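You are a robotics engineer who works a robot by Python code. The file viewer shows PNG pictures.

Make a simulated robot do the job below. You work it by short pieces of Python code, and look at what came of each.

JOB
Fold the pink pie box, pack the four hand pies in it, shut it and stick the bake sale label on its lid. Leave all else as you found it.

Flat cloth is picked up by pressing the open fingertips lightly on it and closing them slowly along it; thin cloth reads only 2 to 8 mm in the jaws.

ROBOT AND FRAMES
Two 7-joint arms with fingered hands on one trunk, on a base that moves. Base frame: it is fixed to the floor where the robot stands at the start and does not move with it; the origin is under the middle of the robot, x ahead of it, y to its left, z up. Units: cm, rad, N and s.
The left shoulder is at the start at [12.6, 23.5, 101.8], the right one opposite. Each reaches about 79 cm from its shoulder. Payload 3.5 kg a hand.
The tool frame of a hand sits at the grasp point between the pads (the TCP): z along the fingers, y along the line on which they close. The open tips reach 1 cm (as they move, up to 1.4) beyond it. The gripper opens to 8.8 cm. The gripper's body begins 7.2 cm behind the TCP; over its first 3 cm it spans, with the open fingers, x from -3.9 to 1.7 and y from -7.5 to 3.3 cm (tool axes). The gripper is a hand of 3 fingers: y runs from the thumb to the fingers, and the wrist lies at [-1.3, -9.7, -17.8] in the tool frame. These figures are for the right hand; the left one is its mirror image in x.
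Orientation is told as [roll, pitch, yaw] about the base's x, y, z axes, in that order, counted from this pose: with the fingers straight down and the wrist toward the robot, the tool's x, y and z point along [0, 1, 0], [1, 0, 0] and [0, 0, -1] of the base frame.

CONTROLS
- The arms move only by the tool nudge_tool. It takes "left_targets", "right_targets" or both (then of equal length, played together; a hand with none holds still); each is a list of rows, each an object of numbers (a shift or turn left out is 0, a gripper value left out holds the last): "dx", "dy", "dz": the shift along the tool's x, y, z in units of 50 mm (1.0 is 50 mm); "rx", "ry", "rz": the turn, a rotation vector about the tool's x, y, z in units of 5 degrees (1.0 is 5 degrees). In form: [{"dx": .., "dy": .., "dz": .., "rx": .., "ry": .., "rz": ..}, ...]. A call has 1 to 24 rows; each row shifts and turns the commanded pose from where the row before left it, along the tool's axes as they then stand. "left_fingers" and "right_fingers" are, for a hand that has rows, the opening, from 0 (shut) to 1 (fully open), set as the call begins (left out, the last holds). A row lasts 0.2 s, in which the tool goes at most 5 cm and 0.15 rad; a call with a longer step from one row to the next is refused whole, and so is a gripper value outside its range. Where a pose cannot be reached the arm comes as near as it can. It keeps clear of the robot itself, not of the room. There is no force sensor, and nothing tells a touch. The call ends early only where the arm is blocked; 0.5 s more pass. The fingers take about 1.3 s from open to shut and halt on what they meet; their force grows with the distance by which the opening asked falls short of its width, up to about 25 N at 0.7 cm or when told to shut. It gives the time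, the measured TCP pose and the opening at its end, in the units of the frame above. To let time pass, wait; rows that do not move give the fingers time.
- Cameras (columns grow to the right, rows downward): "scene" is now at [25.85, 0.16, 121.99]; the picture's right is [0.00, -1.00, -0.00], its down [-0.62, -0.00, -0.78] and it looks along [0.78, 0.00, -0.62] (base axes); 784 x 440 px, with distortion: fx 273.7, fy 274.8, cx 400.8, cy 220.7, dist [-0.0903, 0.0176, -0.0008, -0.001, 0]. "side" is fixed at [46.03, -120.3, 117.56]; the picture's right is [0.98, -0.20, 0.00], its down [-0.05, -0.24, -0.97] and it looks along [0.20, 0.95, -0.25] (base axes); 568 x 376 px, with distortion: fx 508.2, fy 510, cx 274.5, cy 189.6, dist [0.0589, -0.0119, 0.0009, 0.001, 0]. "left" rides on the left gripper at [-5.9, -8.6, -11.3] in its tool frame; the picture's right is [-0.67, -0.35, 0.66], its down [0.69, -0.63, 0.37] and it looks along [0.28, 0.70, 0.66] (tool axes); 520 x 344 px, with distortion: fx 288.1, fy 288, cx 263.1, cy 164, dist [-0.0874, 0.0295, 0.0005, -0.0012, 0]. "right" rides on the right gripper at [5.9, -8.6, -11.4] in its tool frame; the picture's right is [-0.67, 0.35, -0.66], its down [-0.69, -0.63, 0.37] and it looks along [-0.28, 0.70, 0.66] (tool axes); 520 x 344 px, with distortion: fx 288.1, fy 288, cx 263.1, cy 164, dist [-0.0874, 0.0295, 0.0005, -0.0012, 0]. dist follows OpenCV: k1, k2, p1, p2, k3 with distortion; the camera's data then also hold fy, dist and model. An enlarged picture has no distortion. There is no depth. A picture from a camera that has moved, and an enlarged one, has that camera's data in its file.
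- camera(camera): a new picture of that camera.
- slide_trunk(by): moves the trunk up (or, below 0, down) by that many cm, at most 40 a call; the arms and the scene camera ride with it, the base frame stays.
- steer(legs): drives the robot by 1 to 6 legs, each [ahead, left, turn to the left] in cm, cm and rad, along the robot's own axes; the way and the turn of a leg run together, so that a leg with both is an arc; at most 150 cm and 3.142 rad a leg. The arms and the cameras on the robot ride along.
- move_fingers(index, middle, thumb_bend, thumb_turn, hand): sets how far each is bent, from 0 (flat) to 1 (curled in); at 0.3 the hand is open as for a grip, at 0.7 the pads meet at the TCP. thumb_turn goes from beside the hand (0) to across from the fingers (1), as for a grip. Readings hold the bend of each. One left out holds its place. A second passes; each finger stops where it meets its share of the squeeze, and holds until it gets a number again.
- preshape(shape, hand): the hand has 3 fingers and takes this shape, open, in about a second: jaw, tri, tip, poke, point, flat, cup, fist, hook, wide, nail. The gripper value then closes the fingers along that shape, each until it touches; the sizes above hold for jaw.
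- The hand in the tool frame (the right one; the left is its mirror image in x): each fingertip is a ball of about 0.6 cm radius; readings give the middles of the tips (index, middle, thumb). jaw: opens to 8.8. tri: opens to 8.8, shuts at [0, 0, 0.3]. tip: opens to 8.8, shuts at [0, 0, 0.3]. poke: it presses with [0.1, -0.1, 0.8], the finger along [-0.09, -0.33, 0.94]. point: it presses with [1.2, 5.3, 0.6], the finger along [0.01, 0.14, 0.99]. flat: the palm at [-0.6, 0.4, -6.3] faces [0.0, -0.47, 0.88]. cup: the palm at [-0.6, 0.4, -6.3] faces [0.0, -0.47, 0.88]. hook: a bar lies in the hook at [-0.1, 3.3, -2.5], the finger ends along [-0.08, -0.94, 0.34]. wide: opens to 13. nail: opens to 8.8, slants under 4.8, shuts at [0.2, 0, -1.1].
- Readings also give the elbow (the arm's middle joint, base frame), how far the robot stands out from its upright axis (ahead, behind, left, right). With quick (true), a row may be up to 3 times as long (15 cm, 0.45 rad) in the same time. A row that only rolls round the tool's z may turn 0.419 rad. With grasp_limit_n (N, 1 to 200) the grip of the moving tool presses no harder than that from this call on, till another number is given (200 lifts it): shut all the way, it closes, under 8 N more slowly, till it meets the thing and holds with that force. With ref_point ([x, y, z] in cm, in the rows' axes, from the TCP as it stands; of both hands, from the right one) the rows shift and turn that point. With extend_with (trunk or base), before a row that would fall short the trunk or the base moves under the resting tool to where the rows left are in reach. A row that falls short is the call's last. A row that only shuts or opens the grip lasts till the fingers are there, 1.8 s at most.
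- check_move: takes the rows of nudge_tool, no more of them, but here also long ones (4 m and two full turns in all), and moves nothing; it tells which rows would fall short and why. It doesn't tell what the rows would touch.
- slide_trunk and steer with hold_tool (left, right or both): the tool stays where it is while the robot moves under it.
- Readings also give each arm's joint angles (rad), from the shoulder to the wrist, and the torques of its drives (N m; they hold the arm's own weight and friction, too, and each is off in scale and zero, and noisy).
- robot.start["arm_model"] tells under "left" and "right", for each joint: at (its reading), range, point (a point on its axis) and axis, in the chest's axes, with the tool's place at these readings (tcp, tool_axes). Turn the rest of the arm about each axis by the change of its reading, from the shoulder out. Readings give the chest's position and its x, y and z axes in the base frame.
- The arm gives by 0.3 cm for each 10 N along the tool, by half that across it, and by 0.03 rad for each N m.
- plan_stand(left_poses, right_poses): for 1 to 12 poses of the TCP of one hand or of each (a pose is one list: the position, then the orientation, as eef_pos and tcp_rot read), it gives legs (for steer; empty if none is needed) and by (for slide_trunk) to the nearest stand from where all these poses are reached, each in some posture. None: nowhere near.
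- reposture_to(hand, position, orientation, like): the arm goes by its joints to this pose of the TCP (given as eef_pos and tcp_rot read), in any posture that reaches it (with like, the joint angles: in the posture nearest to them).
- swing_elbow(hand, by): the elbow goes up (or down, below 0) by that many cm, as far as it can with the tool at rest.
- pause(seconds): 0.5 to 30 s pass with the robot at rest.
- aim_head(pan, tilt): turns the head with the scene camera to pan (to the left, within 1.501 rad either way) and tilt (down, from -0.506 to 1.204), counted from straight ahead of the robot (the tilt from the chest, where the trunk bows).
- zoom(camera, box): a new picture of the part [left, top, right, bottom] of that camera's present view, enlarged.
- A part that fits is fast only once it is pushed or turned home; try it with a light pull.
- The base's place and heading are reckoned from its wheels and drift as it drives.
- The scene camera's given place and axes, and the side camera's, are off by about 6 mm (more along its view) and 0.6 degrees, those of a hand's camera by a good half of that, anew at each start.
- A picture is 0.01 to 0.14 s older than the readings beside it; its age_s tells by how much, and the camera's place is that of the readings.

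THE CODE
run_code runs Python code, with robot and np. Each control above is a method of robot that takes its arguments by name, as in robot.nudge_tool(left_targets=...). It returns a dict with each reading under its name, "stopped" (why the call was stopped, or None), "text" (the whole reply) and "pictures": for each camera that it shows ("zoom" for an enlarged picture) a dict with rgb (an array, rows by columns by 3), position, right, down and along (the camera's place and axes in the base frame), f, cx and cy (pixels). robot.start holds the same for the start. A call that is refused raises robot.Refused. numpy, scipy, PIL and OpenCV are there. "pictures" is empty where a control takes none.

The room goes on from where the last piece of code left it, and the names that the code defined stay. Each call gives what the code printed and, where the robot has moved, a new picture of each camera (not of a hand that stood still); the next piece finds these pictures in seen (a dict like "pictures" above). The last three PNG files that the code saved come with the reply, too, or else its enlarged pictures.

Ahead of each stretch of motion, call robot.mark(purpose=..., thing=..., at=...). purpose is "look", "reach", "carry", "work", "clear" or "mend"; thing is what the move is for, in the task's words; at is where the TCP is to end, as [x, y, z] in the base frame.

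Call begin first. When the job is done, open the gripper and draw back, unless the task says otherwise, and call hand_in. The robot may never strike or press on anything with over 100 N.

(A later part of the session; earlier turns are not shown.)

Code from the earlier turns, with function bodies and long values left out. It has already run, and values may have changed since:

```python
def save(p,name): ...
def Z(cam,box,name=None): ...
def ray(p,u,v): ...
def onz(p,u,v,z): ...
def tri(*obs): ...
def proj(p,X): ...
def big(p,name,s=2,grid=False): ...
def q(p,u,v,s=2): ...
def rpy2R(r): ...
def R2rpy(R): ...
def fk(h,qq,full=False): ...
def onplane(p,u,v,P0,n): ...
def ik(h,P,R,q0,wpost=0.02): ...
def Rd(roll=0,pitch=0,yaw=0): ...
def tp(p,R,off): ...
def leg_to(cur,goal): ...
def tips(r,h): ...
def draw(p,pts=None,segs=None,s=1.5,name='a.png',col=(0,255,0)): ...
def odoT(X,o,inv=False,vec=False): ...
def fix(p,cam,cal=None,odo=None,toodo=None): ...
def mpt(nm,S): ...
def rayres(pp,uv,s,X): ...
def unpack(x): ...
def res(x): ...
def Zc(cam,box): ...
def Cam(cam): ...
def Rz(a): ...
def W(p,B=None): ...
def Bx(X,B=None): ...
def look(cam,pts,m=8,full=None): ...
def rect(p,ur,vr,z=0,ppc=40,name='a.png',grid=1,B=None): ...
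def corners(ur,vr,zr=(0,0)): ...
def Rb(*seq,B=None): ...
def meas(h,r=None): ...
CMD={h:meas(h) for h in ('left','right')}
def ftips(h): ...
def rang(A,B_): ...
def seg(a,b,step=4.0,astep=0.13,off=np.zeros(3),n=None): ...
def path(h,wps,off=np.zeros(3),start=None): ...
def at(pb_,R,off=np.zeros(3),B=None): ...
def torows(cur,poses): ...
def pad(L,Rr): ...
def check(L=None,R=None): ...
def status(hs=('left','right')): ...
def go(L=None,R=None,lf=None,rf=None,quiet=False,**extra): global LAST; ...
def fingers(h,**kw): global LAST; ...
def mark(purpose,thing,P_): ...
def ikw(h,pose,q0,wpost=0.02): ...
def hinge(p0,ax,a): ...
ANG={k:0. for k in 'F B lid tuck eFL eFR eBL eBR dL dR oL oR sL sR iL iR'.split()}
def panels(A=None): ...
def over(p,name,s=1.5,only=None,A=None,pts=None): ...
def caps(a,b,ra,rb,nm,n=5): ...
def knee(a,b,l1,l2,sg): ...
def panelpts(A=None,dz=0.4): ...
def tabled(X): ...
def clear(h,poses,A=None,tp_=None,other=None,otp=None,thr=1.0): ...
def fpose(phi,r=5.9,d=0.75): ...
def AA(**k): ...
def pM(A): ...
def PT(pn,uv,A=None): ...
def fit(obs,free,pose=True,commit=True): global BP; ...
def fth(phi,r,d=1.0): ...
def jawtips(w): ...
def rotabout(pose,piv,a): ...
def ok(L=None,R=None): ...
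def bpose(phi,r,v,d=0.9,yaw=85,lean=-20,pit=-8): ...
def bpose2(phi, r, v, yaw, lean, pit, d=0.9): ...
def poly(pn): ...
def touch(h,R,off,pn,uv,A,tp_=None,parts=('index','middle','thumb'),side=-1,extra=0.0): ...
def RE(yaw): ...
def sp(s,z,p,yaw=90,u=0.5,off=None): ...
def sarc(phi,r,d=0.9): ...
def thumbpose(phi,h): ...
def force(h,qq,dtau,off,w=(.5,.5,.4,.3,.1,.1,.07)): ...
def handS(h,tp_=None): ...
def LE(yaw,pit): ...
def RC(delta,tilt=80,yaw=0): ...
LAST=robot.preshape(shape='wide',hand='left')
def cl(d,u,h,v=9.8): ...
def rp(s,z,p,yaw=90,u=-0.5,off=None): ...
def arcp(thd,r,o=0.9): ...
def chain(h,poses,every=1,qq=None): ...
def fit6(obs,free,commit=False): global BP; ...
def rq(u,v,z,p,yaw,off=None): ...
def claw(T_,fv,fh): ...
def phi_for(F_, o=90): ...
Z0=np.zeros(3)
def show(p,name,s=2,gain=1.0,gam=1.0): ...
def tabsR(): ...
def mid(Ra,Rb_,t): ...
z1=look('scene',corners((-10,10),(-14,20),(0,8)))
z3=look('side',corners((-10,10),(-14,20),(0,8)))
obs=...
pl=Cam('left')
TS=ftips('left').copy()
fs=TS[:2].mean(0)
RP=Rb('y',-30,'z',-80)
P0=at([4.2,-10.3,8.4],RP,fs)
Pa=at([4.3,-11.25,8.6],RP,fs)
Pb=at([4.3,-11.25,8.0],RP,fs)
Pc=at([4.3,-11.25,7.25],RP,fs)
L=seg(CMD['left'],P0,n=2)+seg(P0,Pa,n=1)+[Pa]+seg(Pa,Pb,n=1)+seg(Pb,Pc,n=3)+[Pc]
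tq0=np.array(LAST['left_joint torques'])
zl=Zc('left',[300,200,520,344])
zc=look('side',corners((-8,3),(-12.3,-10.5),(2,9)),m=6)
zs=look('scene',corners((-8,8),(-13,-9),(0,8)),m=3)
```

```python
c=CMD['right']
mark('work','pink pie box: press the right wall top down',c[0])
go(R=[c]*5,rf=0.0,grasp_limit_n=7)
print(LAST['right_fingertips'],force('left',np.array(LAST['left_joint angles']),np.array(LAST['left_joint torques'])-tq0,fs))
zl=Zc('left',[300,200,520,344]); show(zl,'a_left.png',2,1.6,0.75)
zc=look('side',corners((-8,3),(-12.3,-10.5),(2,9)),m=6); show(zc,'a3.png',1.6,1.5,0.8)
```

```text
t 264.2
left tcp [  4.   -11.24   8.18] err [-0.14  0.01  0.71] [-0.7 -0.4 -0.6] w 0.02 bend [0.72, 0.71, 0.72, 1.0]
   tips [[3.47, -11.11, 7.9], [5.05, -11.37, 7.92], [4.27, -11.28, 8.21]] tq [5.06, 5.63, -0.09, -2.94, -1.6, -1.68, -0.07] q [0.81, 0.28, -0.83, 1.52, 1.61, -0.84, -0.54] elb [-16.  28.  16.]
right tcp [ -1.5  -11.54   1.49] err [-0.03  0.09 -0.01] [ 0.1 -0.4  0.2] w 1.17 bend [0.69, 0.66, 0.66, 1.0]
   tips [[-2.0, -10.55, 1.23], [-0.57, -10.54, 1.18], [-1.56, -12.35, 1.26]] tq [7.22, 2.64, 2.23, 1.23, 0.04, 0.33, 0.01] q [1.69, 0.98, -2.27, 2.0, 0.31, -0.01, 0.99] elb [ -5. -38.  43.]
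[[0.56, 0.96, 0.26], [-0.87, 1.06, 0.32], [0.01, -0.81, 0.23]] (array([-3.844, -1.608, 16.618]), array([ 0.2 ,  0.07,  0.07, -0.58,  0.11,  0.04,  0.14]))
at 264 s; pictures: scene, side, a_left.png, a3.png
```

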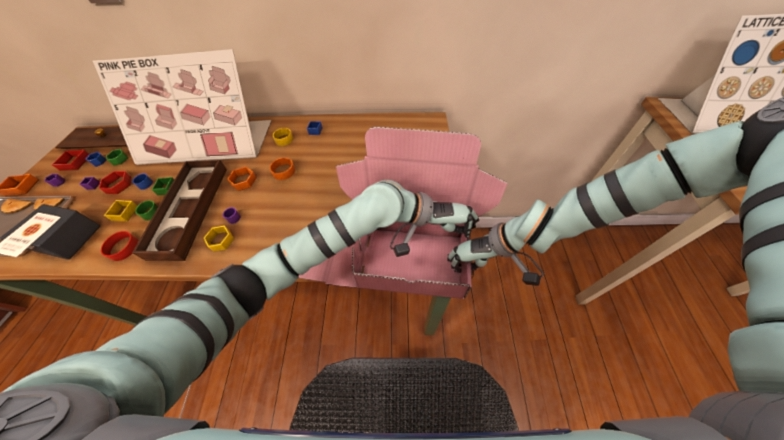

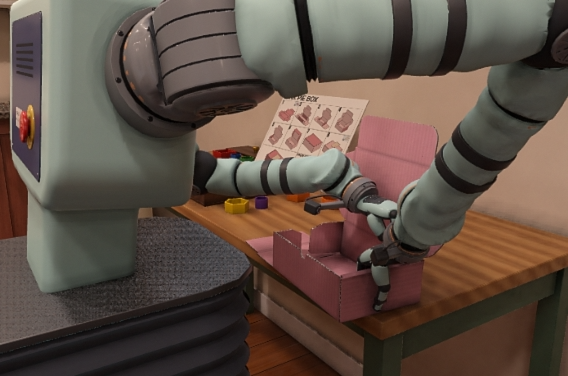

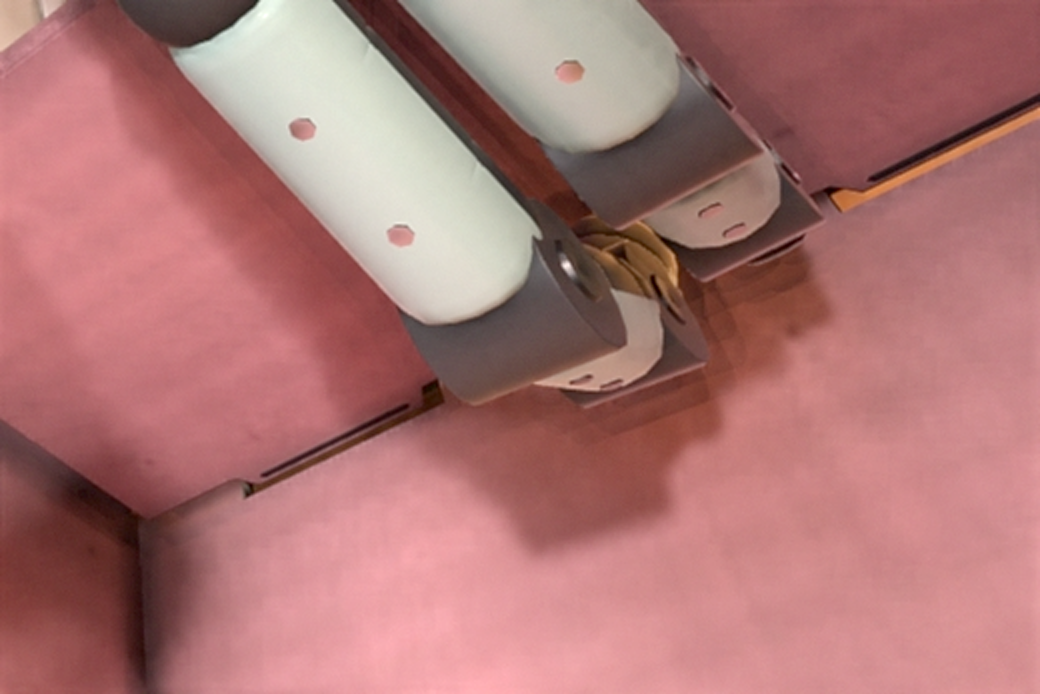

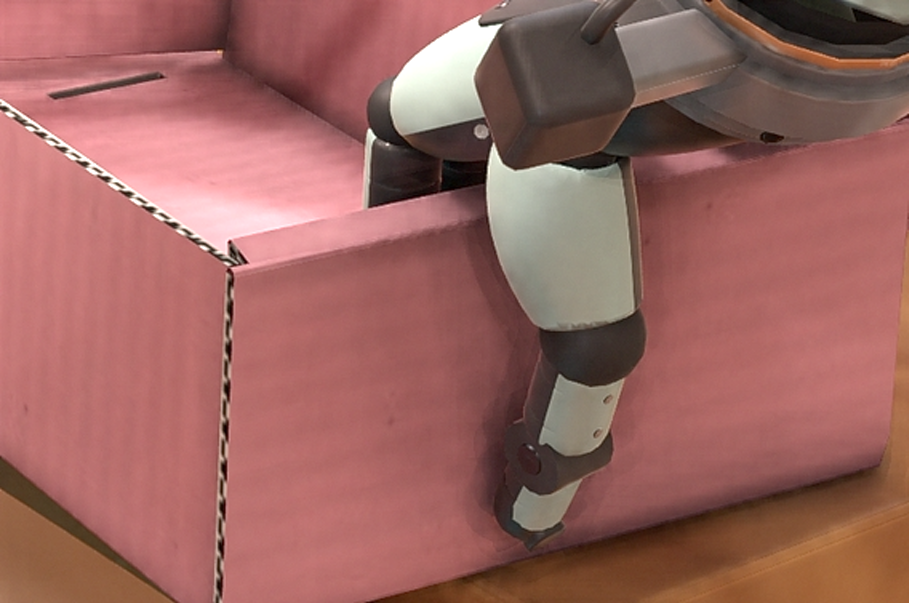

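```python
Pd=at([4.3,-11.25,8.0],RP,fs)
L=seg(CMD['left'],Pd,n=3)+[Pd]*2
mark('work','pink pie box: press the right wall top down',Pd[0])
go(L=L)
print(LAST['right_fingertips'],force('left',np.array(LAST['left_joint angles']),np.array(LAST['left_joint torques'])-tq0,fs))
zl=Zc('left',[300,200,520,344]); show(zl,'a_left.png',2,1.6,0.75)
zc=look('side',corners((-8,3),(-12.3,-10.5),(2,9)),m=6); show(zc,'a3.png',1.6,1.5,0.8)
zl=Zc('left',[325,275,405,335]); show(zl,'a2.png',2,1.8,0.7)
```

```text
t 265.3
left tcp [  4.31 -11.37   8.25] err [ 0.17 -0.12  0.03] [-0.4 -0.1 -0.4] w 0.02 bend [0.72, 0.71, 0.71, 1.0]
   tips [[3.79, -11.25, 7.98], [5.36, -11.5, 7.99], [4.51, -11.33, 8.12]] tq [10.87, 1.69, 3.47, 3.24, -0.02, -0.06, 0.12] q [0.82, 0.29, -0.83, 1.53, 1.6, -0.84, -0.51] elb [-16.  28.  17.]
right tcp [ -1.45 -11.54   1.47] err [ 0.03  0.09 -0.03] [ 0.1 -0.3  0.2] w 1.05 bend [0.69, 0.65, 0.67, 1.0]
   tips [[-1.83, -10.66, 1.26], [-0.51, -10.53, 1.16], [-1.5, -12.34, 1.24]] tq [6.51, 2.83, 2.62, 0.35, 0.02, 0.08, -0.07] q [1.69, 0.98, -2.27, 2.0, 0.31, -0.02, 0.99] elb [ -5. -38.  43.]
[[0.43, 0.85, 0.21], [-0.87, 1.06, 0.32], [0.01, -0.81, 0.23]] (array([-0.375, -2.769,  1.048]), array([ 0.87, -0.09, -0.12, -0.08, -0.03, -0.06,  0.07]))
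at 265 s; pictures: scene, side, a_left.png, a3.png, a2.png
```

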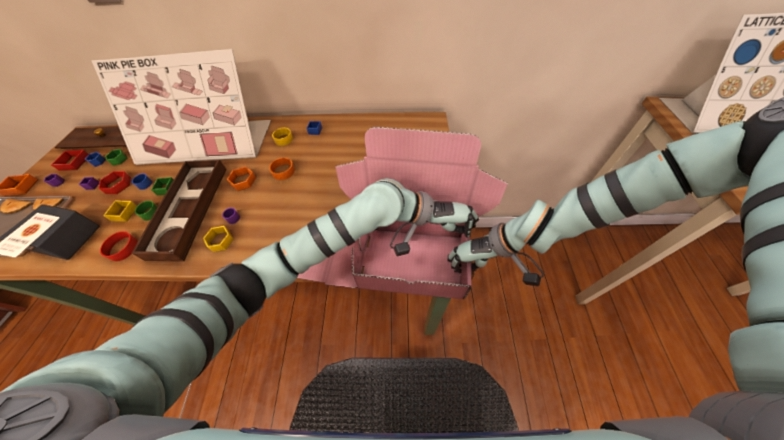

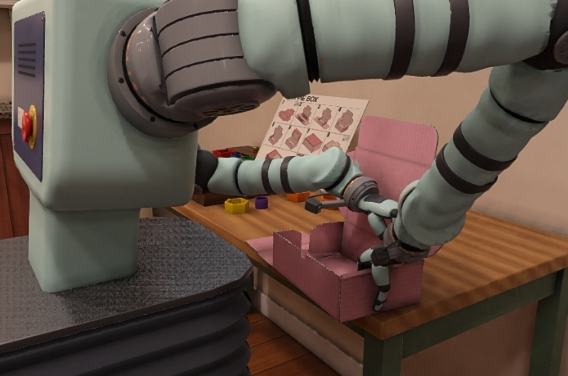

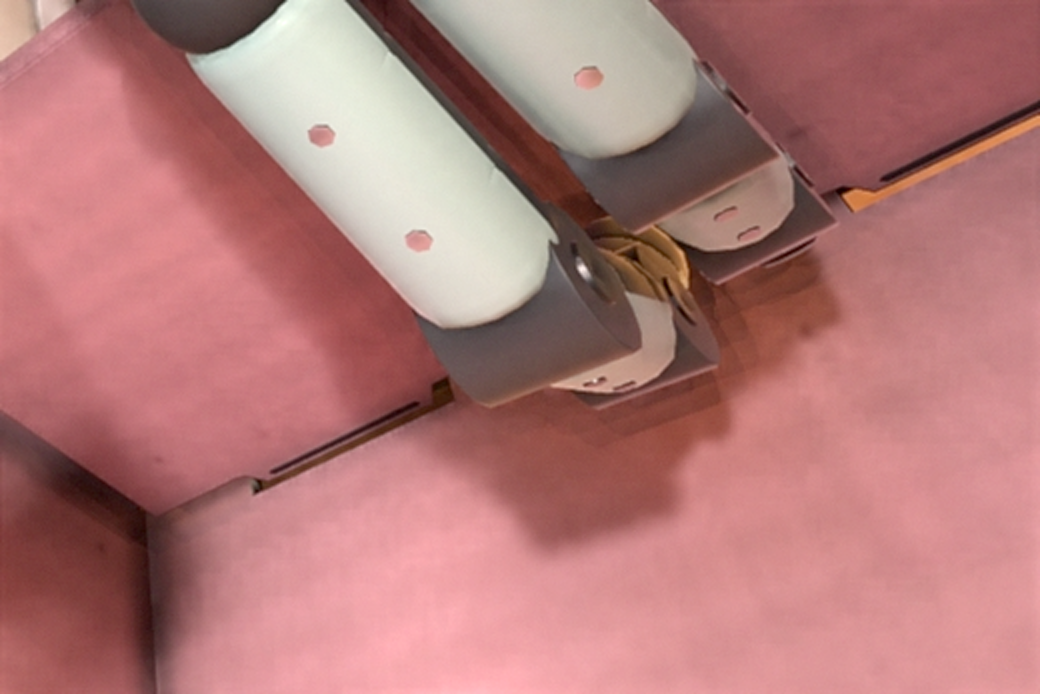

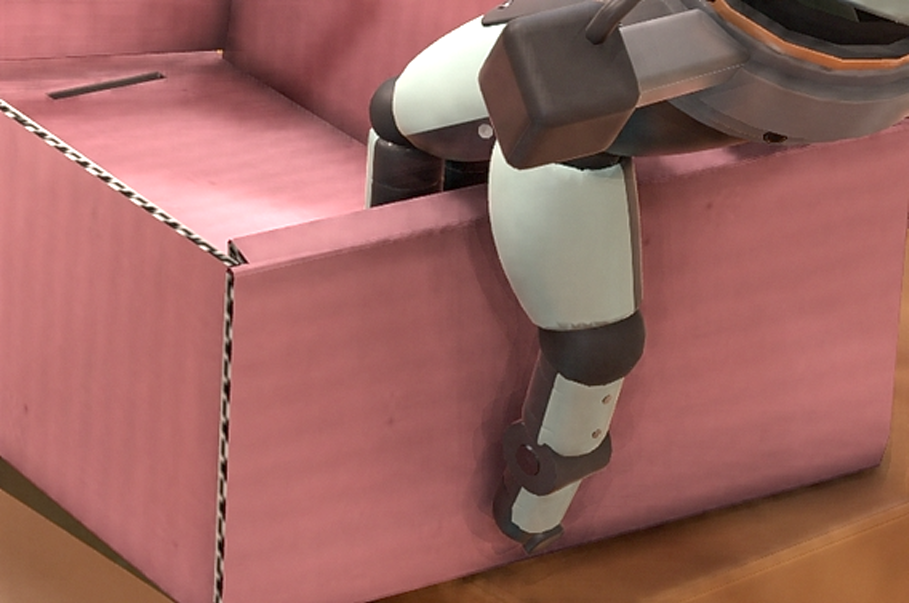

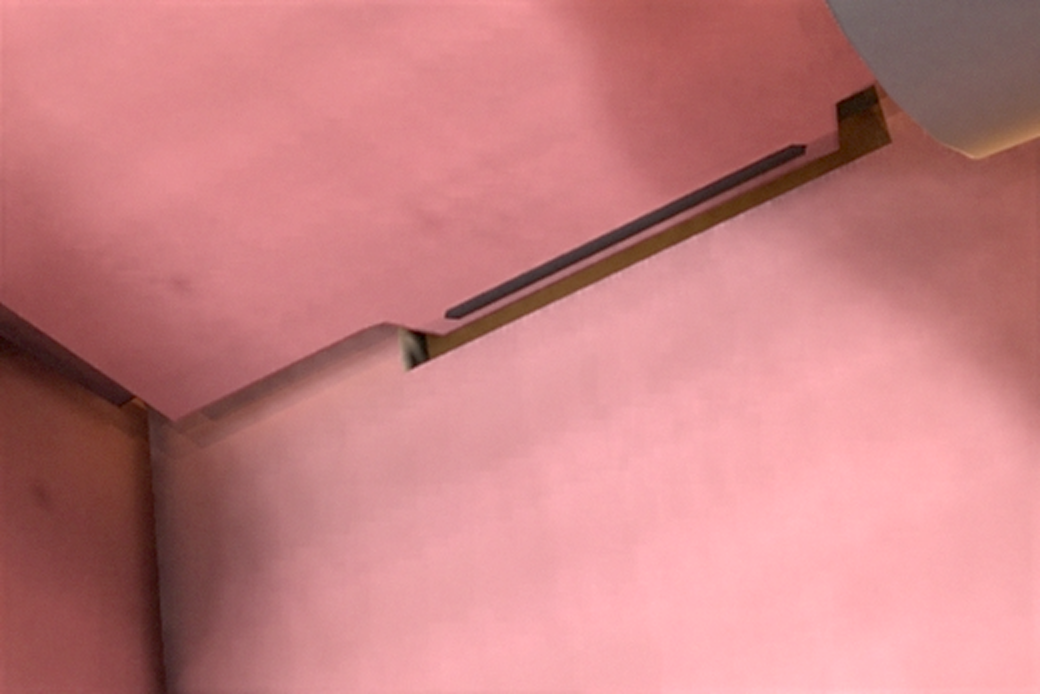

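```python
c=CMD['right']
mark('work','pink pie box: let the right inner wall settle over its slots',c[0])
go(R=[c]*4,rf=0.24,grasp_limit_n=200)
print(LAST['right_fingertips'],force('left',np.array(LAST['left_joint angles']),np.array(LAST['left_joint torques'])-tq0,fs))
zl=Zc('left',[300,200,520,344]); show(zl,'a_left.png',2,1.6,0.75)
zc=look('side',corners((-8,3),(-12.3,-10.5),(2,9)),m=6); show(zc,'a3.png',1.6,1.5,0.8)
zl=Zc('left',[325,275,405,335]); show(zl,'a2.png',2,1.8,0.7)
```

```text
t 267.1
left tcp [  4.33 -11.36   8.26] err [ 0.19 -0.11  0.04] [-0.2 -0.1 -0.2] w 0.02 bend [0.72, 0.71, 0.71, 1.0]
   tips [[3.8, -11.23, 7.99], [5.42, -11.43, 8.0], [4.53, -11.32, 8.13]] tq [10.1, 1.4, 3.42, 2.78, 0.01, -0.08, 0.09] q [0.82, 0.29, -0.83, 1.53, 1.6, -0.84, -0.51] elb [-16.  28.  17.]
right tcp [ -1.31 -11.7    1.27] err [ 0.17 -0.07 -0.23] [ 0.  -0.3  0.2] w 1.85 bend [0.61, 0.61, 0.63, 1.0]
   tips [[-1.81, -10.11, 1.0], [-0.34, -10.08, 1.0], [-1.26, -13.38, 1.07]] tq [7.85, 2.42, 3.62, 0.56, 0.05, 0.19, 0.0] q [1.69, 0.98, -2.26, 2.0, 0.31, -0.02, 0.99] elb [ -5. -38.  43.]
[[0.6, 1.56, 0.27], [-0.87, 1.67, 0.28], [-0.14, -1.68, 0.2]] (array([-0.527, -1.795,  2.065]), array([ 0.33, -0.2 ,  0.17, -0.32,  0.05, -0.03,  0.05]))
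at 267 s; pictures: scene, right, side, a_left.png, a3.png, a2.png
```

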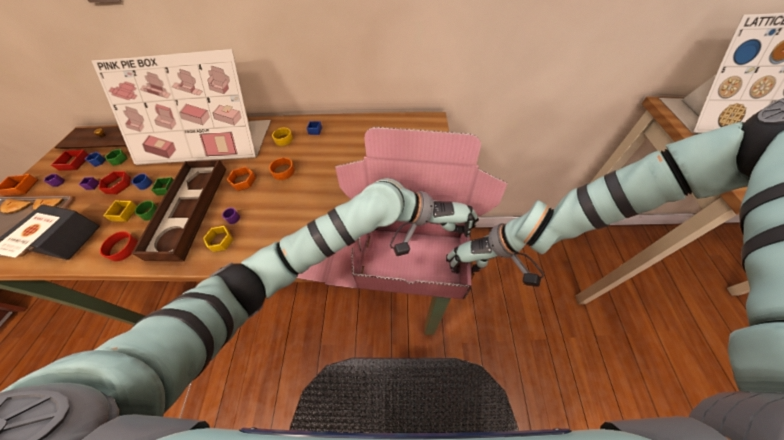

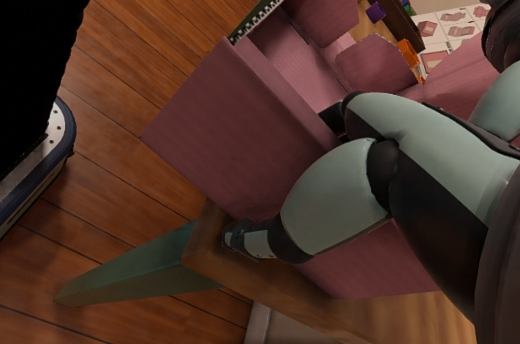

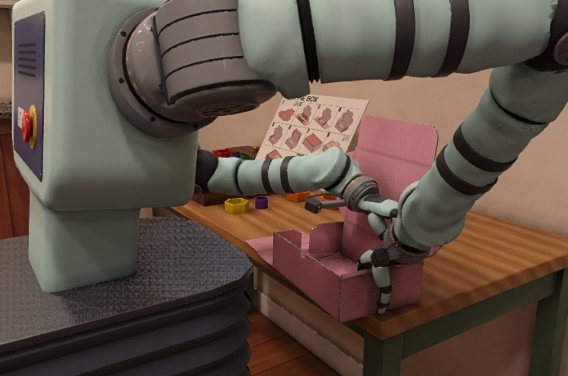

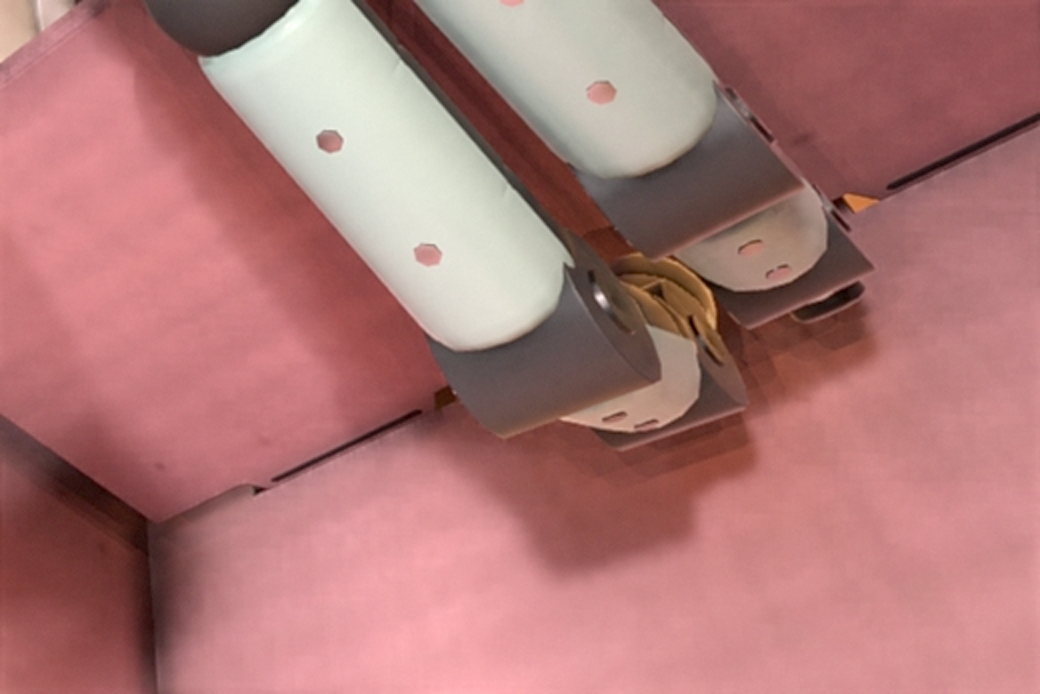

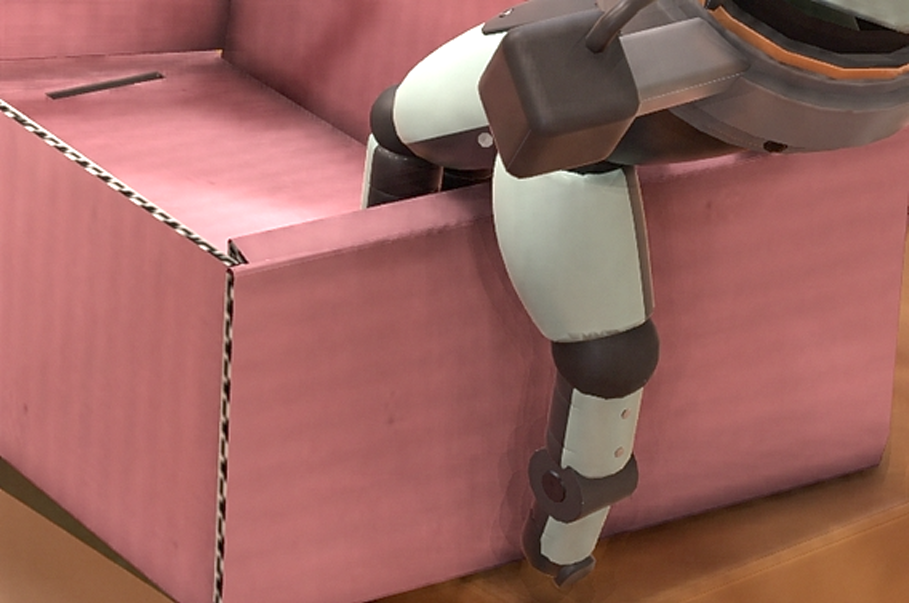

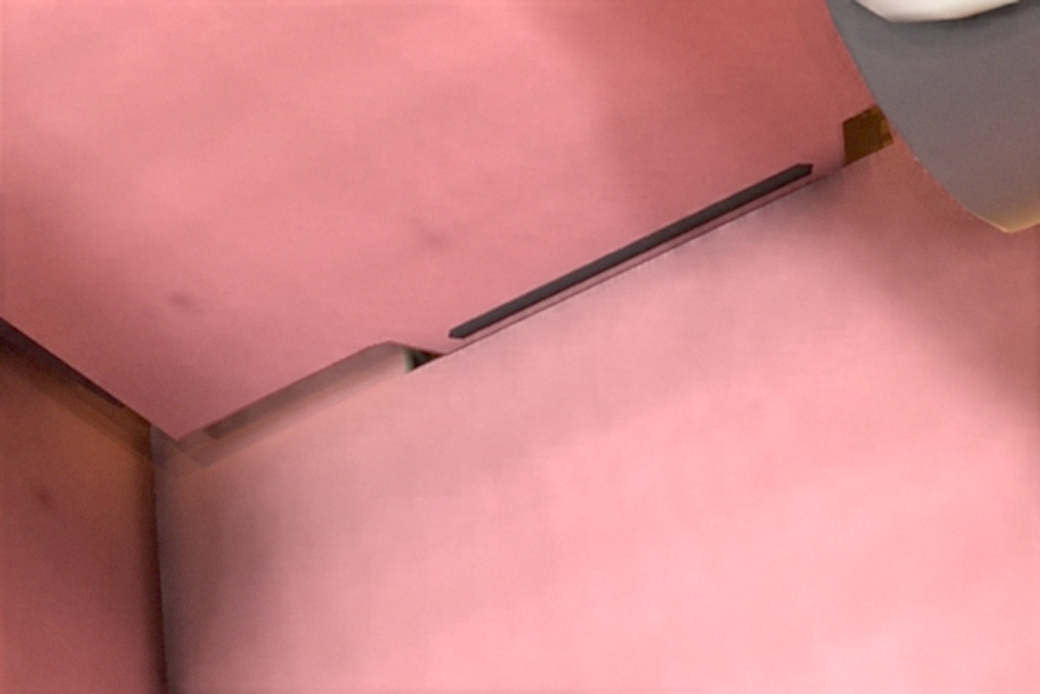

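```python
Pc=at([4.3,-11.15,7.05],RP,fs)
L=seg(CMD['left'],Pc,n=4)+[Pc]*2
mark('work','pink pie box: press the right wall top down',Pc[0])
go(L=L)
print(LAST['left_fingertips'],force('left',np.array(LAST['left_joint angles']),np.array(LAST['left_joint torques'])-tq0,fs))
zl=Zc('left',[300,200,520,344]); show(zl,'a_left.png',2,1.6,0.75)
zc=look('side',corners((-8,3),(-12.3,-10.5),(2,9)),m=6); show(zc,'a3.png',1.6,1.5,0.8)
zl=Zc('left',[325,275,405,335]); show(zl,'a2.png',2,1.8,0.7)
```

```text
t 268.4
left tcp [  4.27 -11.23   8.13] err [ 0.13 -0.08  0.86] [-0.7 -0.6 -0.2] w 0.02 bend [0.72, 0.71, 0.71, 1.0]
   tips [[3.79, -11.14, 7.8], [5.37, -11.54, 7.95], [4.53, -11.33, 8.15]] tq [3.19, 5.64, -1.85, -3.89, -1.61, -2.41, -0.01] q [0.81, 0.29, -0.83, 1.52, 1.61, -0.84, -0.55] elb [-16.  28.  16.]
right tcp [ -1.54 -11.56   1.43] err [-0.06  0.07 -0.07] [ 0.  -0.3  0.2] w 1.85 bend [0.61, 0.61, 0.63, 1.0]
   tips [[-2.04, -9.97, 1.16], [-0.57, -9.95, 1.16], [-1.5, -13.25, 1.23]] tq [8.21, 2.39, 3.28, -0.11, 0.05, 0.25, -0.07] q [1.69, 0.98, -2.26, 2.0, 0.31, -0.01, 0.99] elb [ -4. -38.  43.]
[[-0.46, -0.31, 0.19], [1.03, 0.33, 0.41], [0.24, 0.14, 0.06]] (array([-1.394, -2.039, 20.304]), array([ 0.29, -0.12,  0.26, -0.81,  0.15,  0.02,  0.16]))
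at 268 s; pictures: scene, side, a_left.png, a3.png, a2.png
```

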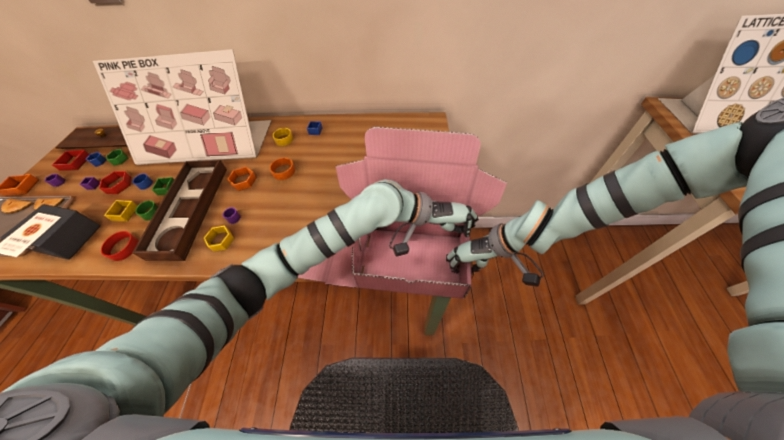

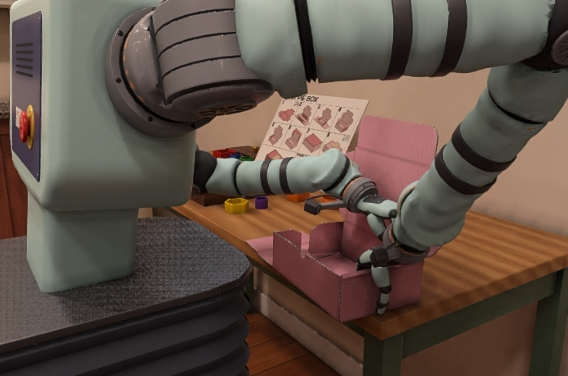

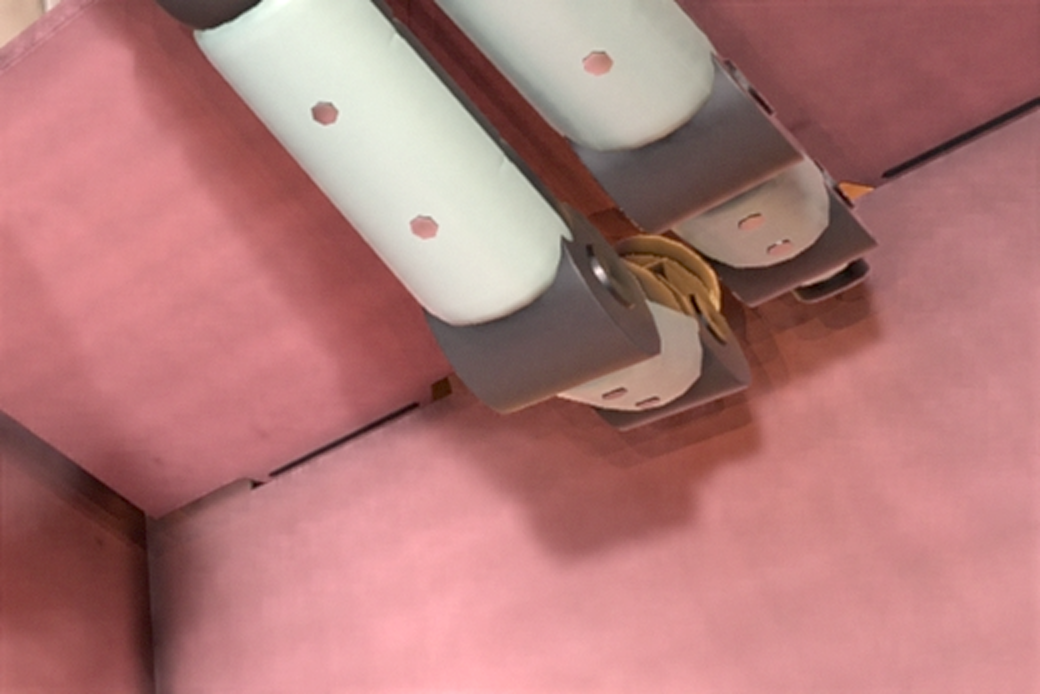

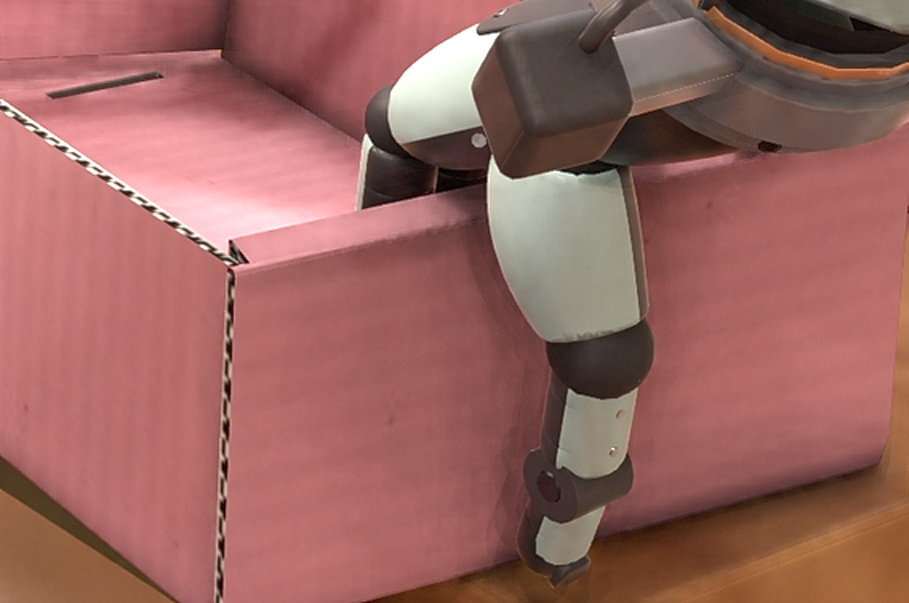

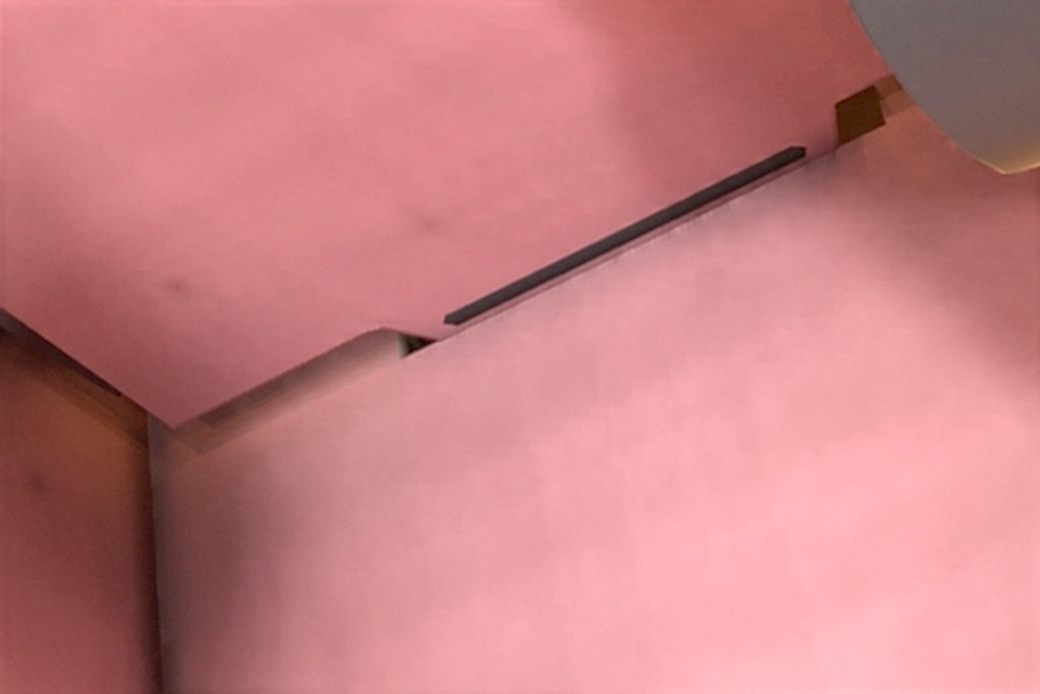

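```python
c=CMD['right']
mark('work','pink pie box: press the right inner wall home',c[0])
go(R=[c]*6,rf=0.0,grasp_limit_n=6)
print(LAST['right_fingertips'],force('left',np.array(LAST['left_joint angles']),np.array(LAST['left_joint torques'])-tq0,fs))
zl=Zc('left',[300,200,520,344]); show(zl,'a_left.png',2,1.6,0.75)
zc=look('side',corners((-8,3),(-12.3,-10.5),(2,9)),m=6); show(zc,'a3.png',1.6,1.5,0.8)
zl=Zc('left',[325,275,405,335]); show(zl,'a2.png',2,1.8,0.7)
```

```text
t 270.9
left tcp [  4.27 -11.22   8.13] err [ 0.13 -0.07  0.86] [-0.7 -0.6 -0.2] w 0.02 bend [0.72, 0.71, 0.71, 1.0]
   tips [[3.79, -11.13, 7.8], [5.37, -11.53, 7.95], [4.54, -11.32, 8.15]] tq [3.46, 5.86, -1.69, -3.7, -1.71, -2.32, -0.02] q [0.81, 0.29, -0.83, 1.52, 1.61, -0.84, -0.55] elb [-16.  28.  16.]
right tcp [ -1.5  -11.55   1.43] err [-0.03  0.08 -0.07] [ 0.  -0.3  0.2] w 0.6 bend [0.66, 0.65, 0.69, 1.0]
   tips [[-1.95, -10.54, 1.15], [-0.56, -10.5, 1.09], [-1.54, -12.29, 1.12]] tq [7.79, 3.47, 3.26, 0.26, -0.05, 0.22, -0.09] q [1.69, 0.98, -2.26, 2.0, 0.31, -0.01, 0.99] elb [ -4. -38.  43.]
[[0.51, 0.98, 0.28], [-0.88, 1.11, 0.35], [-0.01, -0.74, 0.31]] (array([-1.964, -2.087, 19.961]), array([ 0.33, -0.03,  0.12, -0.6 ,  0.09,  0.02,  0.16]))
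at 271 s; pictures: scene, right, side, a_left.png, a3.png, a2.png
```

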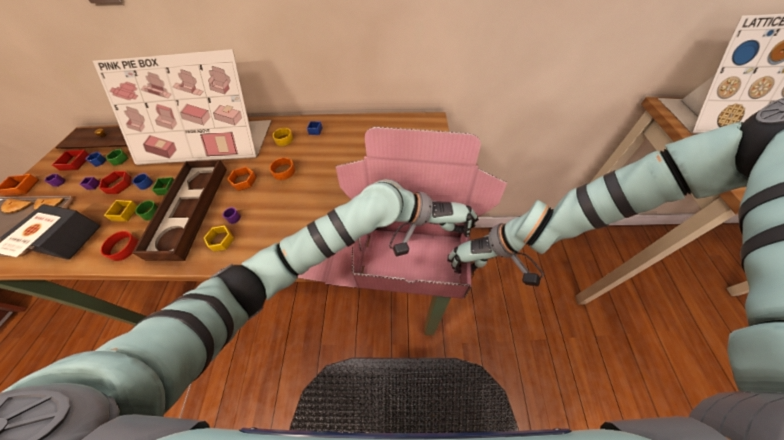

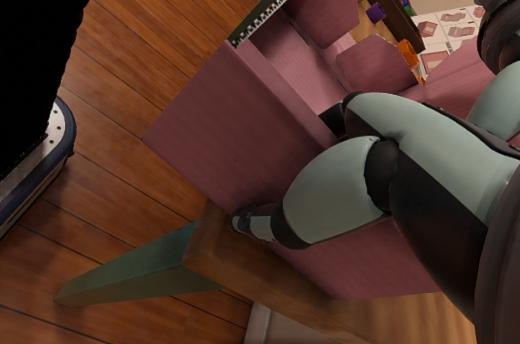

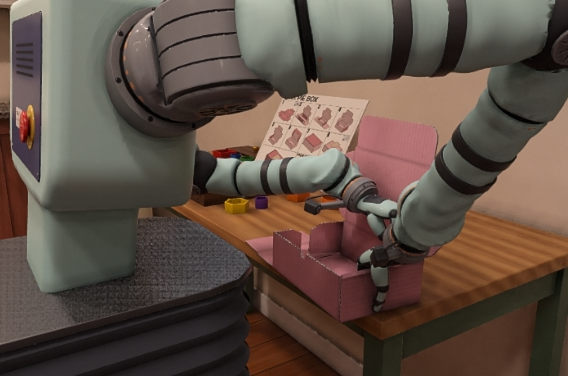

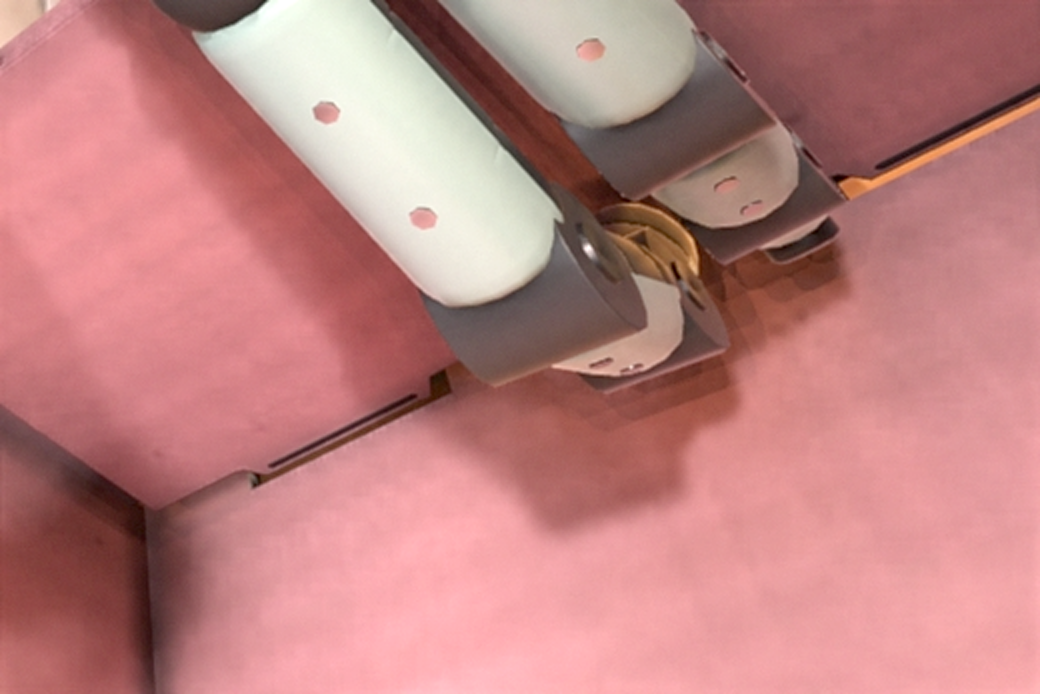

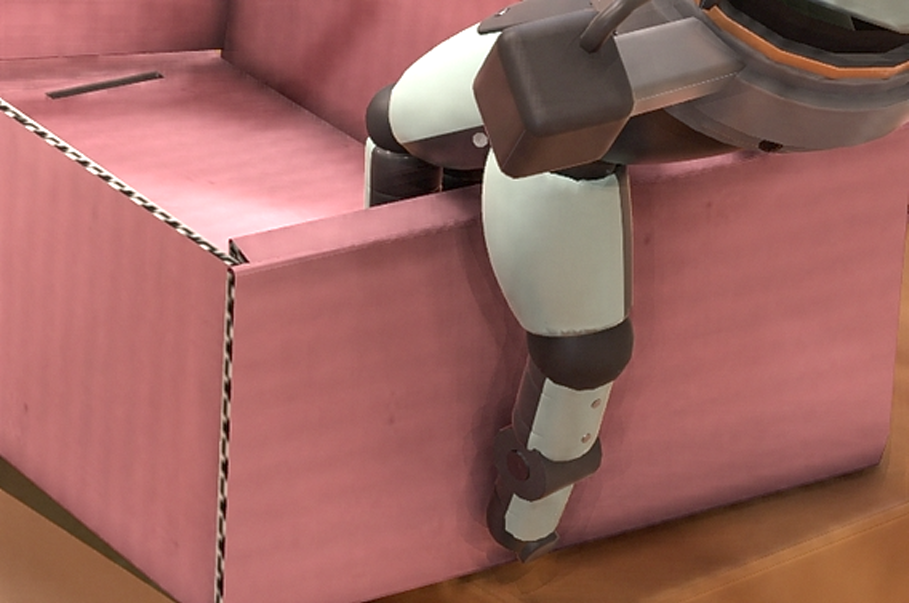

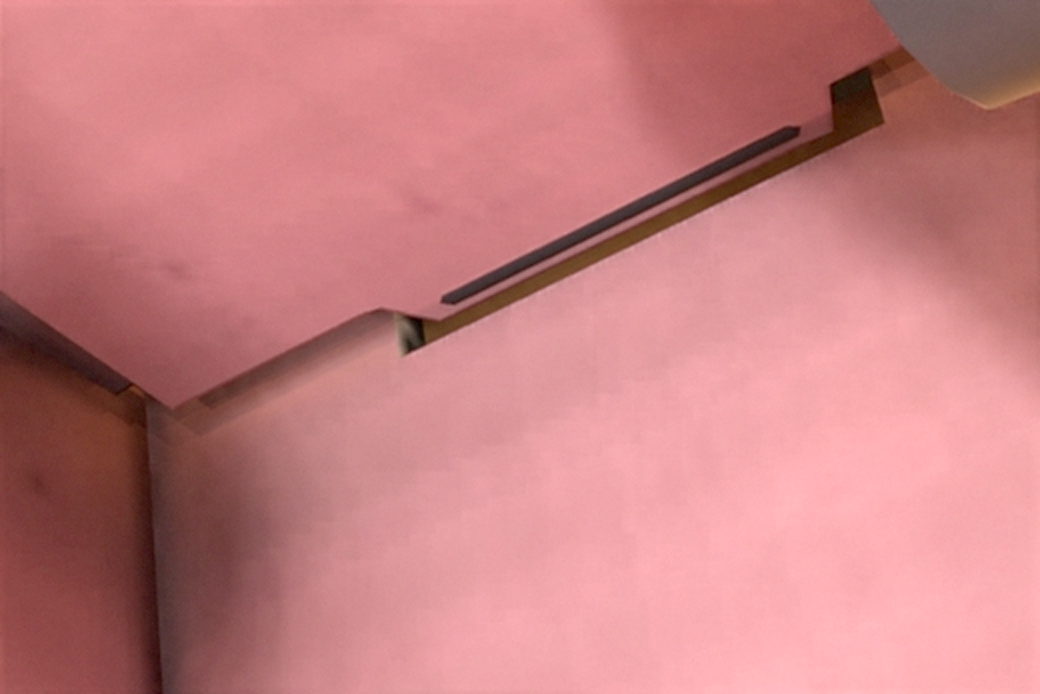

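```python
ANG.update(sR=72,iR=108,oR=90)
tj=jawtips(2.6); fr=tj[:2].mean(0); ti_=tj[0]
CMD['right']=meas('right')
def rr(u,v,z,p,yaw): return at([u,v,z],Rb('y',-p,'z',yaw),ti_)
w=[(rp(0.35,5,0,90,-1.5,off=Z0),3.6),(rp(0.2,8.9,3,90,-1.7,off=Z0),4),(rr(-1,-15.5,9,22,93),4),(rr(3,-17,6.5,45,100),4),(rr(9.8,-14.5,5.2,60,106),3.5),(rr(9.6,-10.2,5.2,60,106),2.5)]
R=path('right',w,off=ti_); R2=path('right',[(rr(8.2,-10.2,5.2,60,106),0.5)],off=ti_,start=R[-1])
print(len(R),len(R2)); clear('right',R,tp_=tj,thr=1.0); print('-'); clear('right',R2[-1:],A=AA(B=91),tp_=tj,thr=1.0)
chain('right',R+R2,3); ok(None,R+R2)
```

```text
15 3
  right 0 {'thumb/oR': 0.92, 'palm/other palm': 1.12}
  right 1 {'index/iR': 0.97, 'middle/iR': 0.98, 'thumb/oR': 0.99, 'palm/other palm': 1.12}
  right 2 {'middle/other palm': 1.51}
  right 3 {'index/iR': 0.78, 'middle/iR': 0.83, 'middle/other palm': 1.49}
  right 4 {'middle/other index': 1.99}
  right 14 {'index/B': 0.87, 'index/dR': 0.98}
-
  right 0 {'index/oR': 0.03, 'index/B': 0.11, 'index/dR': 0.62, 'thumb/oR': 0.77, 'index/other middle': 1.95}
0 [ 1.85  0.97 -2.36  2.03  0.3   0.09  1.  ] 0.0 0.0
3 [ 1.85  1.17 -2.34  2.06  0.21  0.31  0.87] 0.0 0.0
6 [ 1.54  1.28 -2.17  1.78  0.11  0.88  0.47] 0.0 0.0
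9 [ 1.27  1.07 -2.02  1.3  -0.02  1.51  0.19] 0.0 0.0
12 [ 1.05  0.5  -1.69  0.2  -0.58  2.44 -0.02] 0.98 0.05
15 [ 1.04  0.42 -1.51  0.2  -0.68  2.35  0.07] 0.38 0.02
17 [ 1.03  0.45 -1.5   0.26 -0.68  2.32  0.08] 0.0 0.0
check n=18: right hand would fall short: row 13 (row 13: the arm is stretched; short by 1.3 cm and 0.052 rad; another posture of the arm reaches the last pose; with extend_with the robot looks for a place from which the rows are in reach)
at 271 s; pictures: scene, side
```

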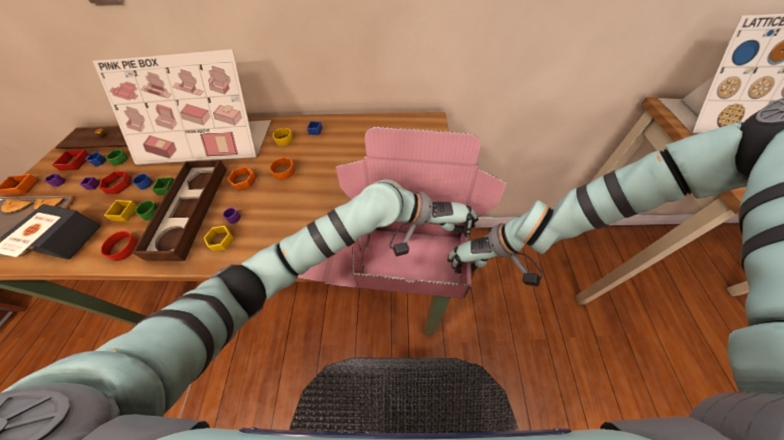

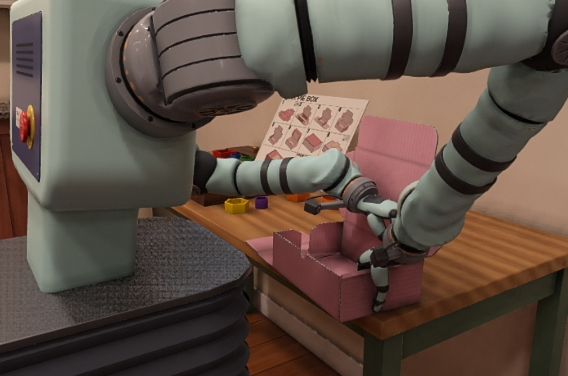

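```python
tj=jawtips(6.2); fr=tj[:2].mean(0)
def RR(tilt,yaw,delta=0): return Rb('x',tilt,'y',delta,'z',yaw)
for tilt,yaw,dl in ((72,26,0),(72,26,-15),(72,26,-30)):
    Rf=RR(tilt,yaw,dl); Rs=Rb('y',-3,'z',90)
    w=[(rp(0.35,5,0,90,-1.5,off=Z0),3.6),(rp(0.2,8.9,3,90,-1.7,off=Z0),4),(at([-1.5,-18,8.8],mid(Rs,Rf,0.3)),4),(at([4.5,-16.5,6],mid(Rs,Rf,0.8),fr),4),(at([9.9,-14,4.9],Rf,fr),3.5),(at([9.7,-10.3,4.9],Rf,fr),2.5)]
    R=path('right',w,off=fr); R2=path('right',[(at([8.25,-10.3,4.9],Rf,fr),0.5)],off=fr,start=R[-1])
    print(tilt,yaw,dl,len(R),len(R2),Bx(R2[-1][0]+tj@Rf.T).round(2).tolist()); clear('right',R[3:],tp_=tj,thr=1.0); print('-'); clear('right',R2[-1:],A=AA(B=91),tp_=tj,thr=1.0)
    chain('right',R+R2,6); ok(None,R+R2)
```

```text
72 26 0 19 3 [[8.15, -10.09, 5.55], [8.35, -10.51, 4.25], [1.65, -13.59, 5.11]]
  right 0 {'middle/other palm': 0.97}
  right 1 {'middle/iR': 0.73, 'index/iR': 0.93, 'middle/other palm': 0.98}
  right 2 {'middle/other index': 1.13}
  right 3 {'middle/other index': 2.09}
  right 4 {'middle/other index': 2.16}
  right 15 {'index/B': 0.87, 'thumb/other index': 1.91}
-
  right 0 {'index/B': 0.06, 'middle/B': 0.25, 'middle/oR': 0.69, 'index/oR': 0.71, 'index/other middle': 2.42}
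0 [ 1.85  0.97 -2.36  2.03  0.3   0.09  1.  ] 0.0 0.0
6 [ 1.83  1.23 -2.45  1.93  0.26  0.62  1.  ] 0.0 0.0
12 [ 1.51  1.16 -2.36  1.62  0.46  1.05  1.15] 0.0 0.0
18 [ 1.4   0.95 -2.27  1.44  0.75  1.1   1.38] 0.0 0.0
21 [ 1.39  0.97 -2.26  1.5   0.77  1.07  1.33] 0.0 0.0
check n=22: every row is in reach
72 26 -15 18 3 [[8.0, -10.16, 5.53], [8.5, -10.44, 4.27], [1.83, -13.5, 3.19]]
  right 0 {'middle/other palm': 1.08}
  right 1 {'middle/iR': 0.87, 'middle/other index': 1.13}
  right 2 {'middle/other index': 1.45}
  right 3 {'middle/other index': 2.37}
  right 4 {'middle/other index': 2.36}
  right 13 {'index/eBR': 0.9}
  right 14 {'index/B': 0.72, 'thumb/oR': 0.99}
-
  right 0 {'index/B': -0.09, 'index/oR': 0.38, 'middle/B': 0.4, 'middle/oR': 0.81, 'thumb/oR': 0.98, 'index/other middle': 2.25}
0 [ 1.85  0.97 -2.36  2.03  0.3   0.09  1.  ] 0.0 0.0
6 [ 1.76  1.27 -2.39  1.93  0.24  0.65  0.91] 0.0 0.0
12 [ 1.33  1.13 -2.22  1.5   0.45  1.24  0.95] 0.0 0.0
18 [ 1.24  0.93 -2.13  1.36  0.69  1.25  1.09] 0.0 0.0
20 [ 1.24  0.95 -2.13  1.4   0.7   1.24  1.06] 0.0 0.0
check n=21: every row is in reach
72 26 -30 18 3 [[7.85, -10.23, 5.46], [8.65, -10.37, 4.34], [2.44, -13.2, 1.4]]
  right 0 {'middle/other palm': 1.19}
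  right 1 {'middle/other palm': 1.28}
  right 2 {'middle/other index': 1.74}
  right 13 {'index/B': 0.81}
  right 14 {'index/B': 0.59, 'thumb/oR': 0.7, 'thumb/table': 1.0}
-
  right 0 {'index/B': -0.19, 'index/oR': 0.06, 'middle/B': 0.54, 'thumb/oR': 0.7, 'middle/oR': 0.9, 'thumb/table': 1.0, 'index/other middle': 2.06}
0 [ 1.85  0.97 -2.36  2.03  0.3   0.09  1.  ] 0.0 0.0
6 [ 1.71  1.3  -2.34  1.92  0.22  0.68  0.82] 0.0 0.0
12 [ 1.2   1.1  -2.12  1.4   0.38  1.4   0.73] 0.0 0.0
18 [ 1.11  0.85 -2.02  1.19  0.57  1.47  0.85] 0.0 0.0
20 [ 1.1   0.87 -2.02  1.23  0.58  1.45  0.82] 0.0 0.0
check n=21: every row is in reach
at 271 s; pictures: scene, side
```

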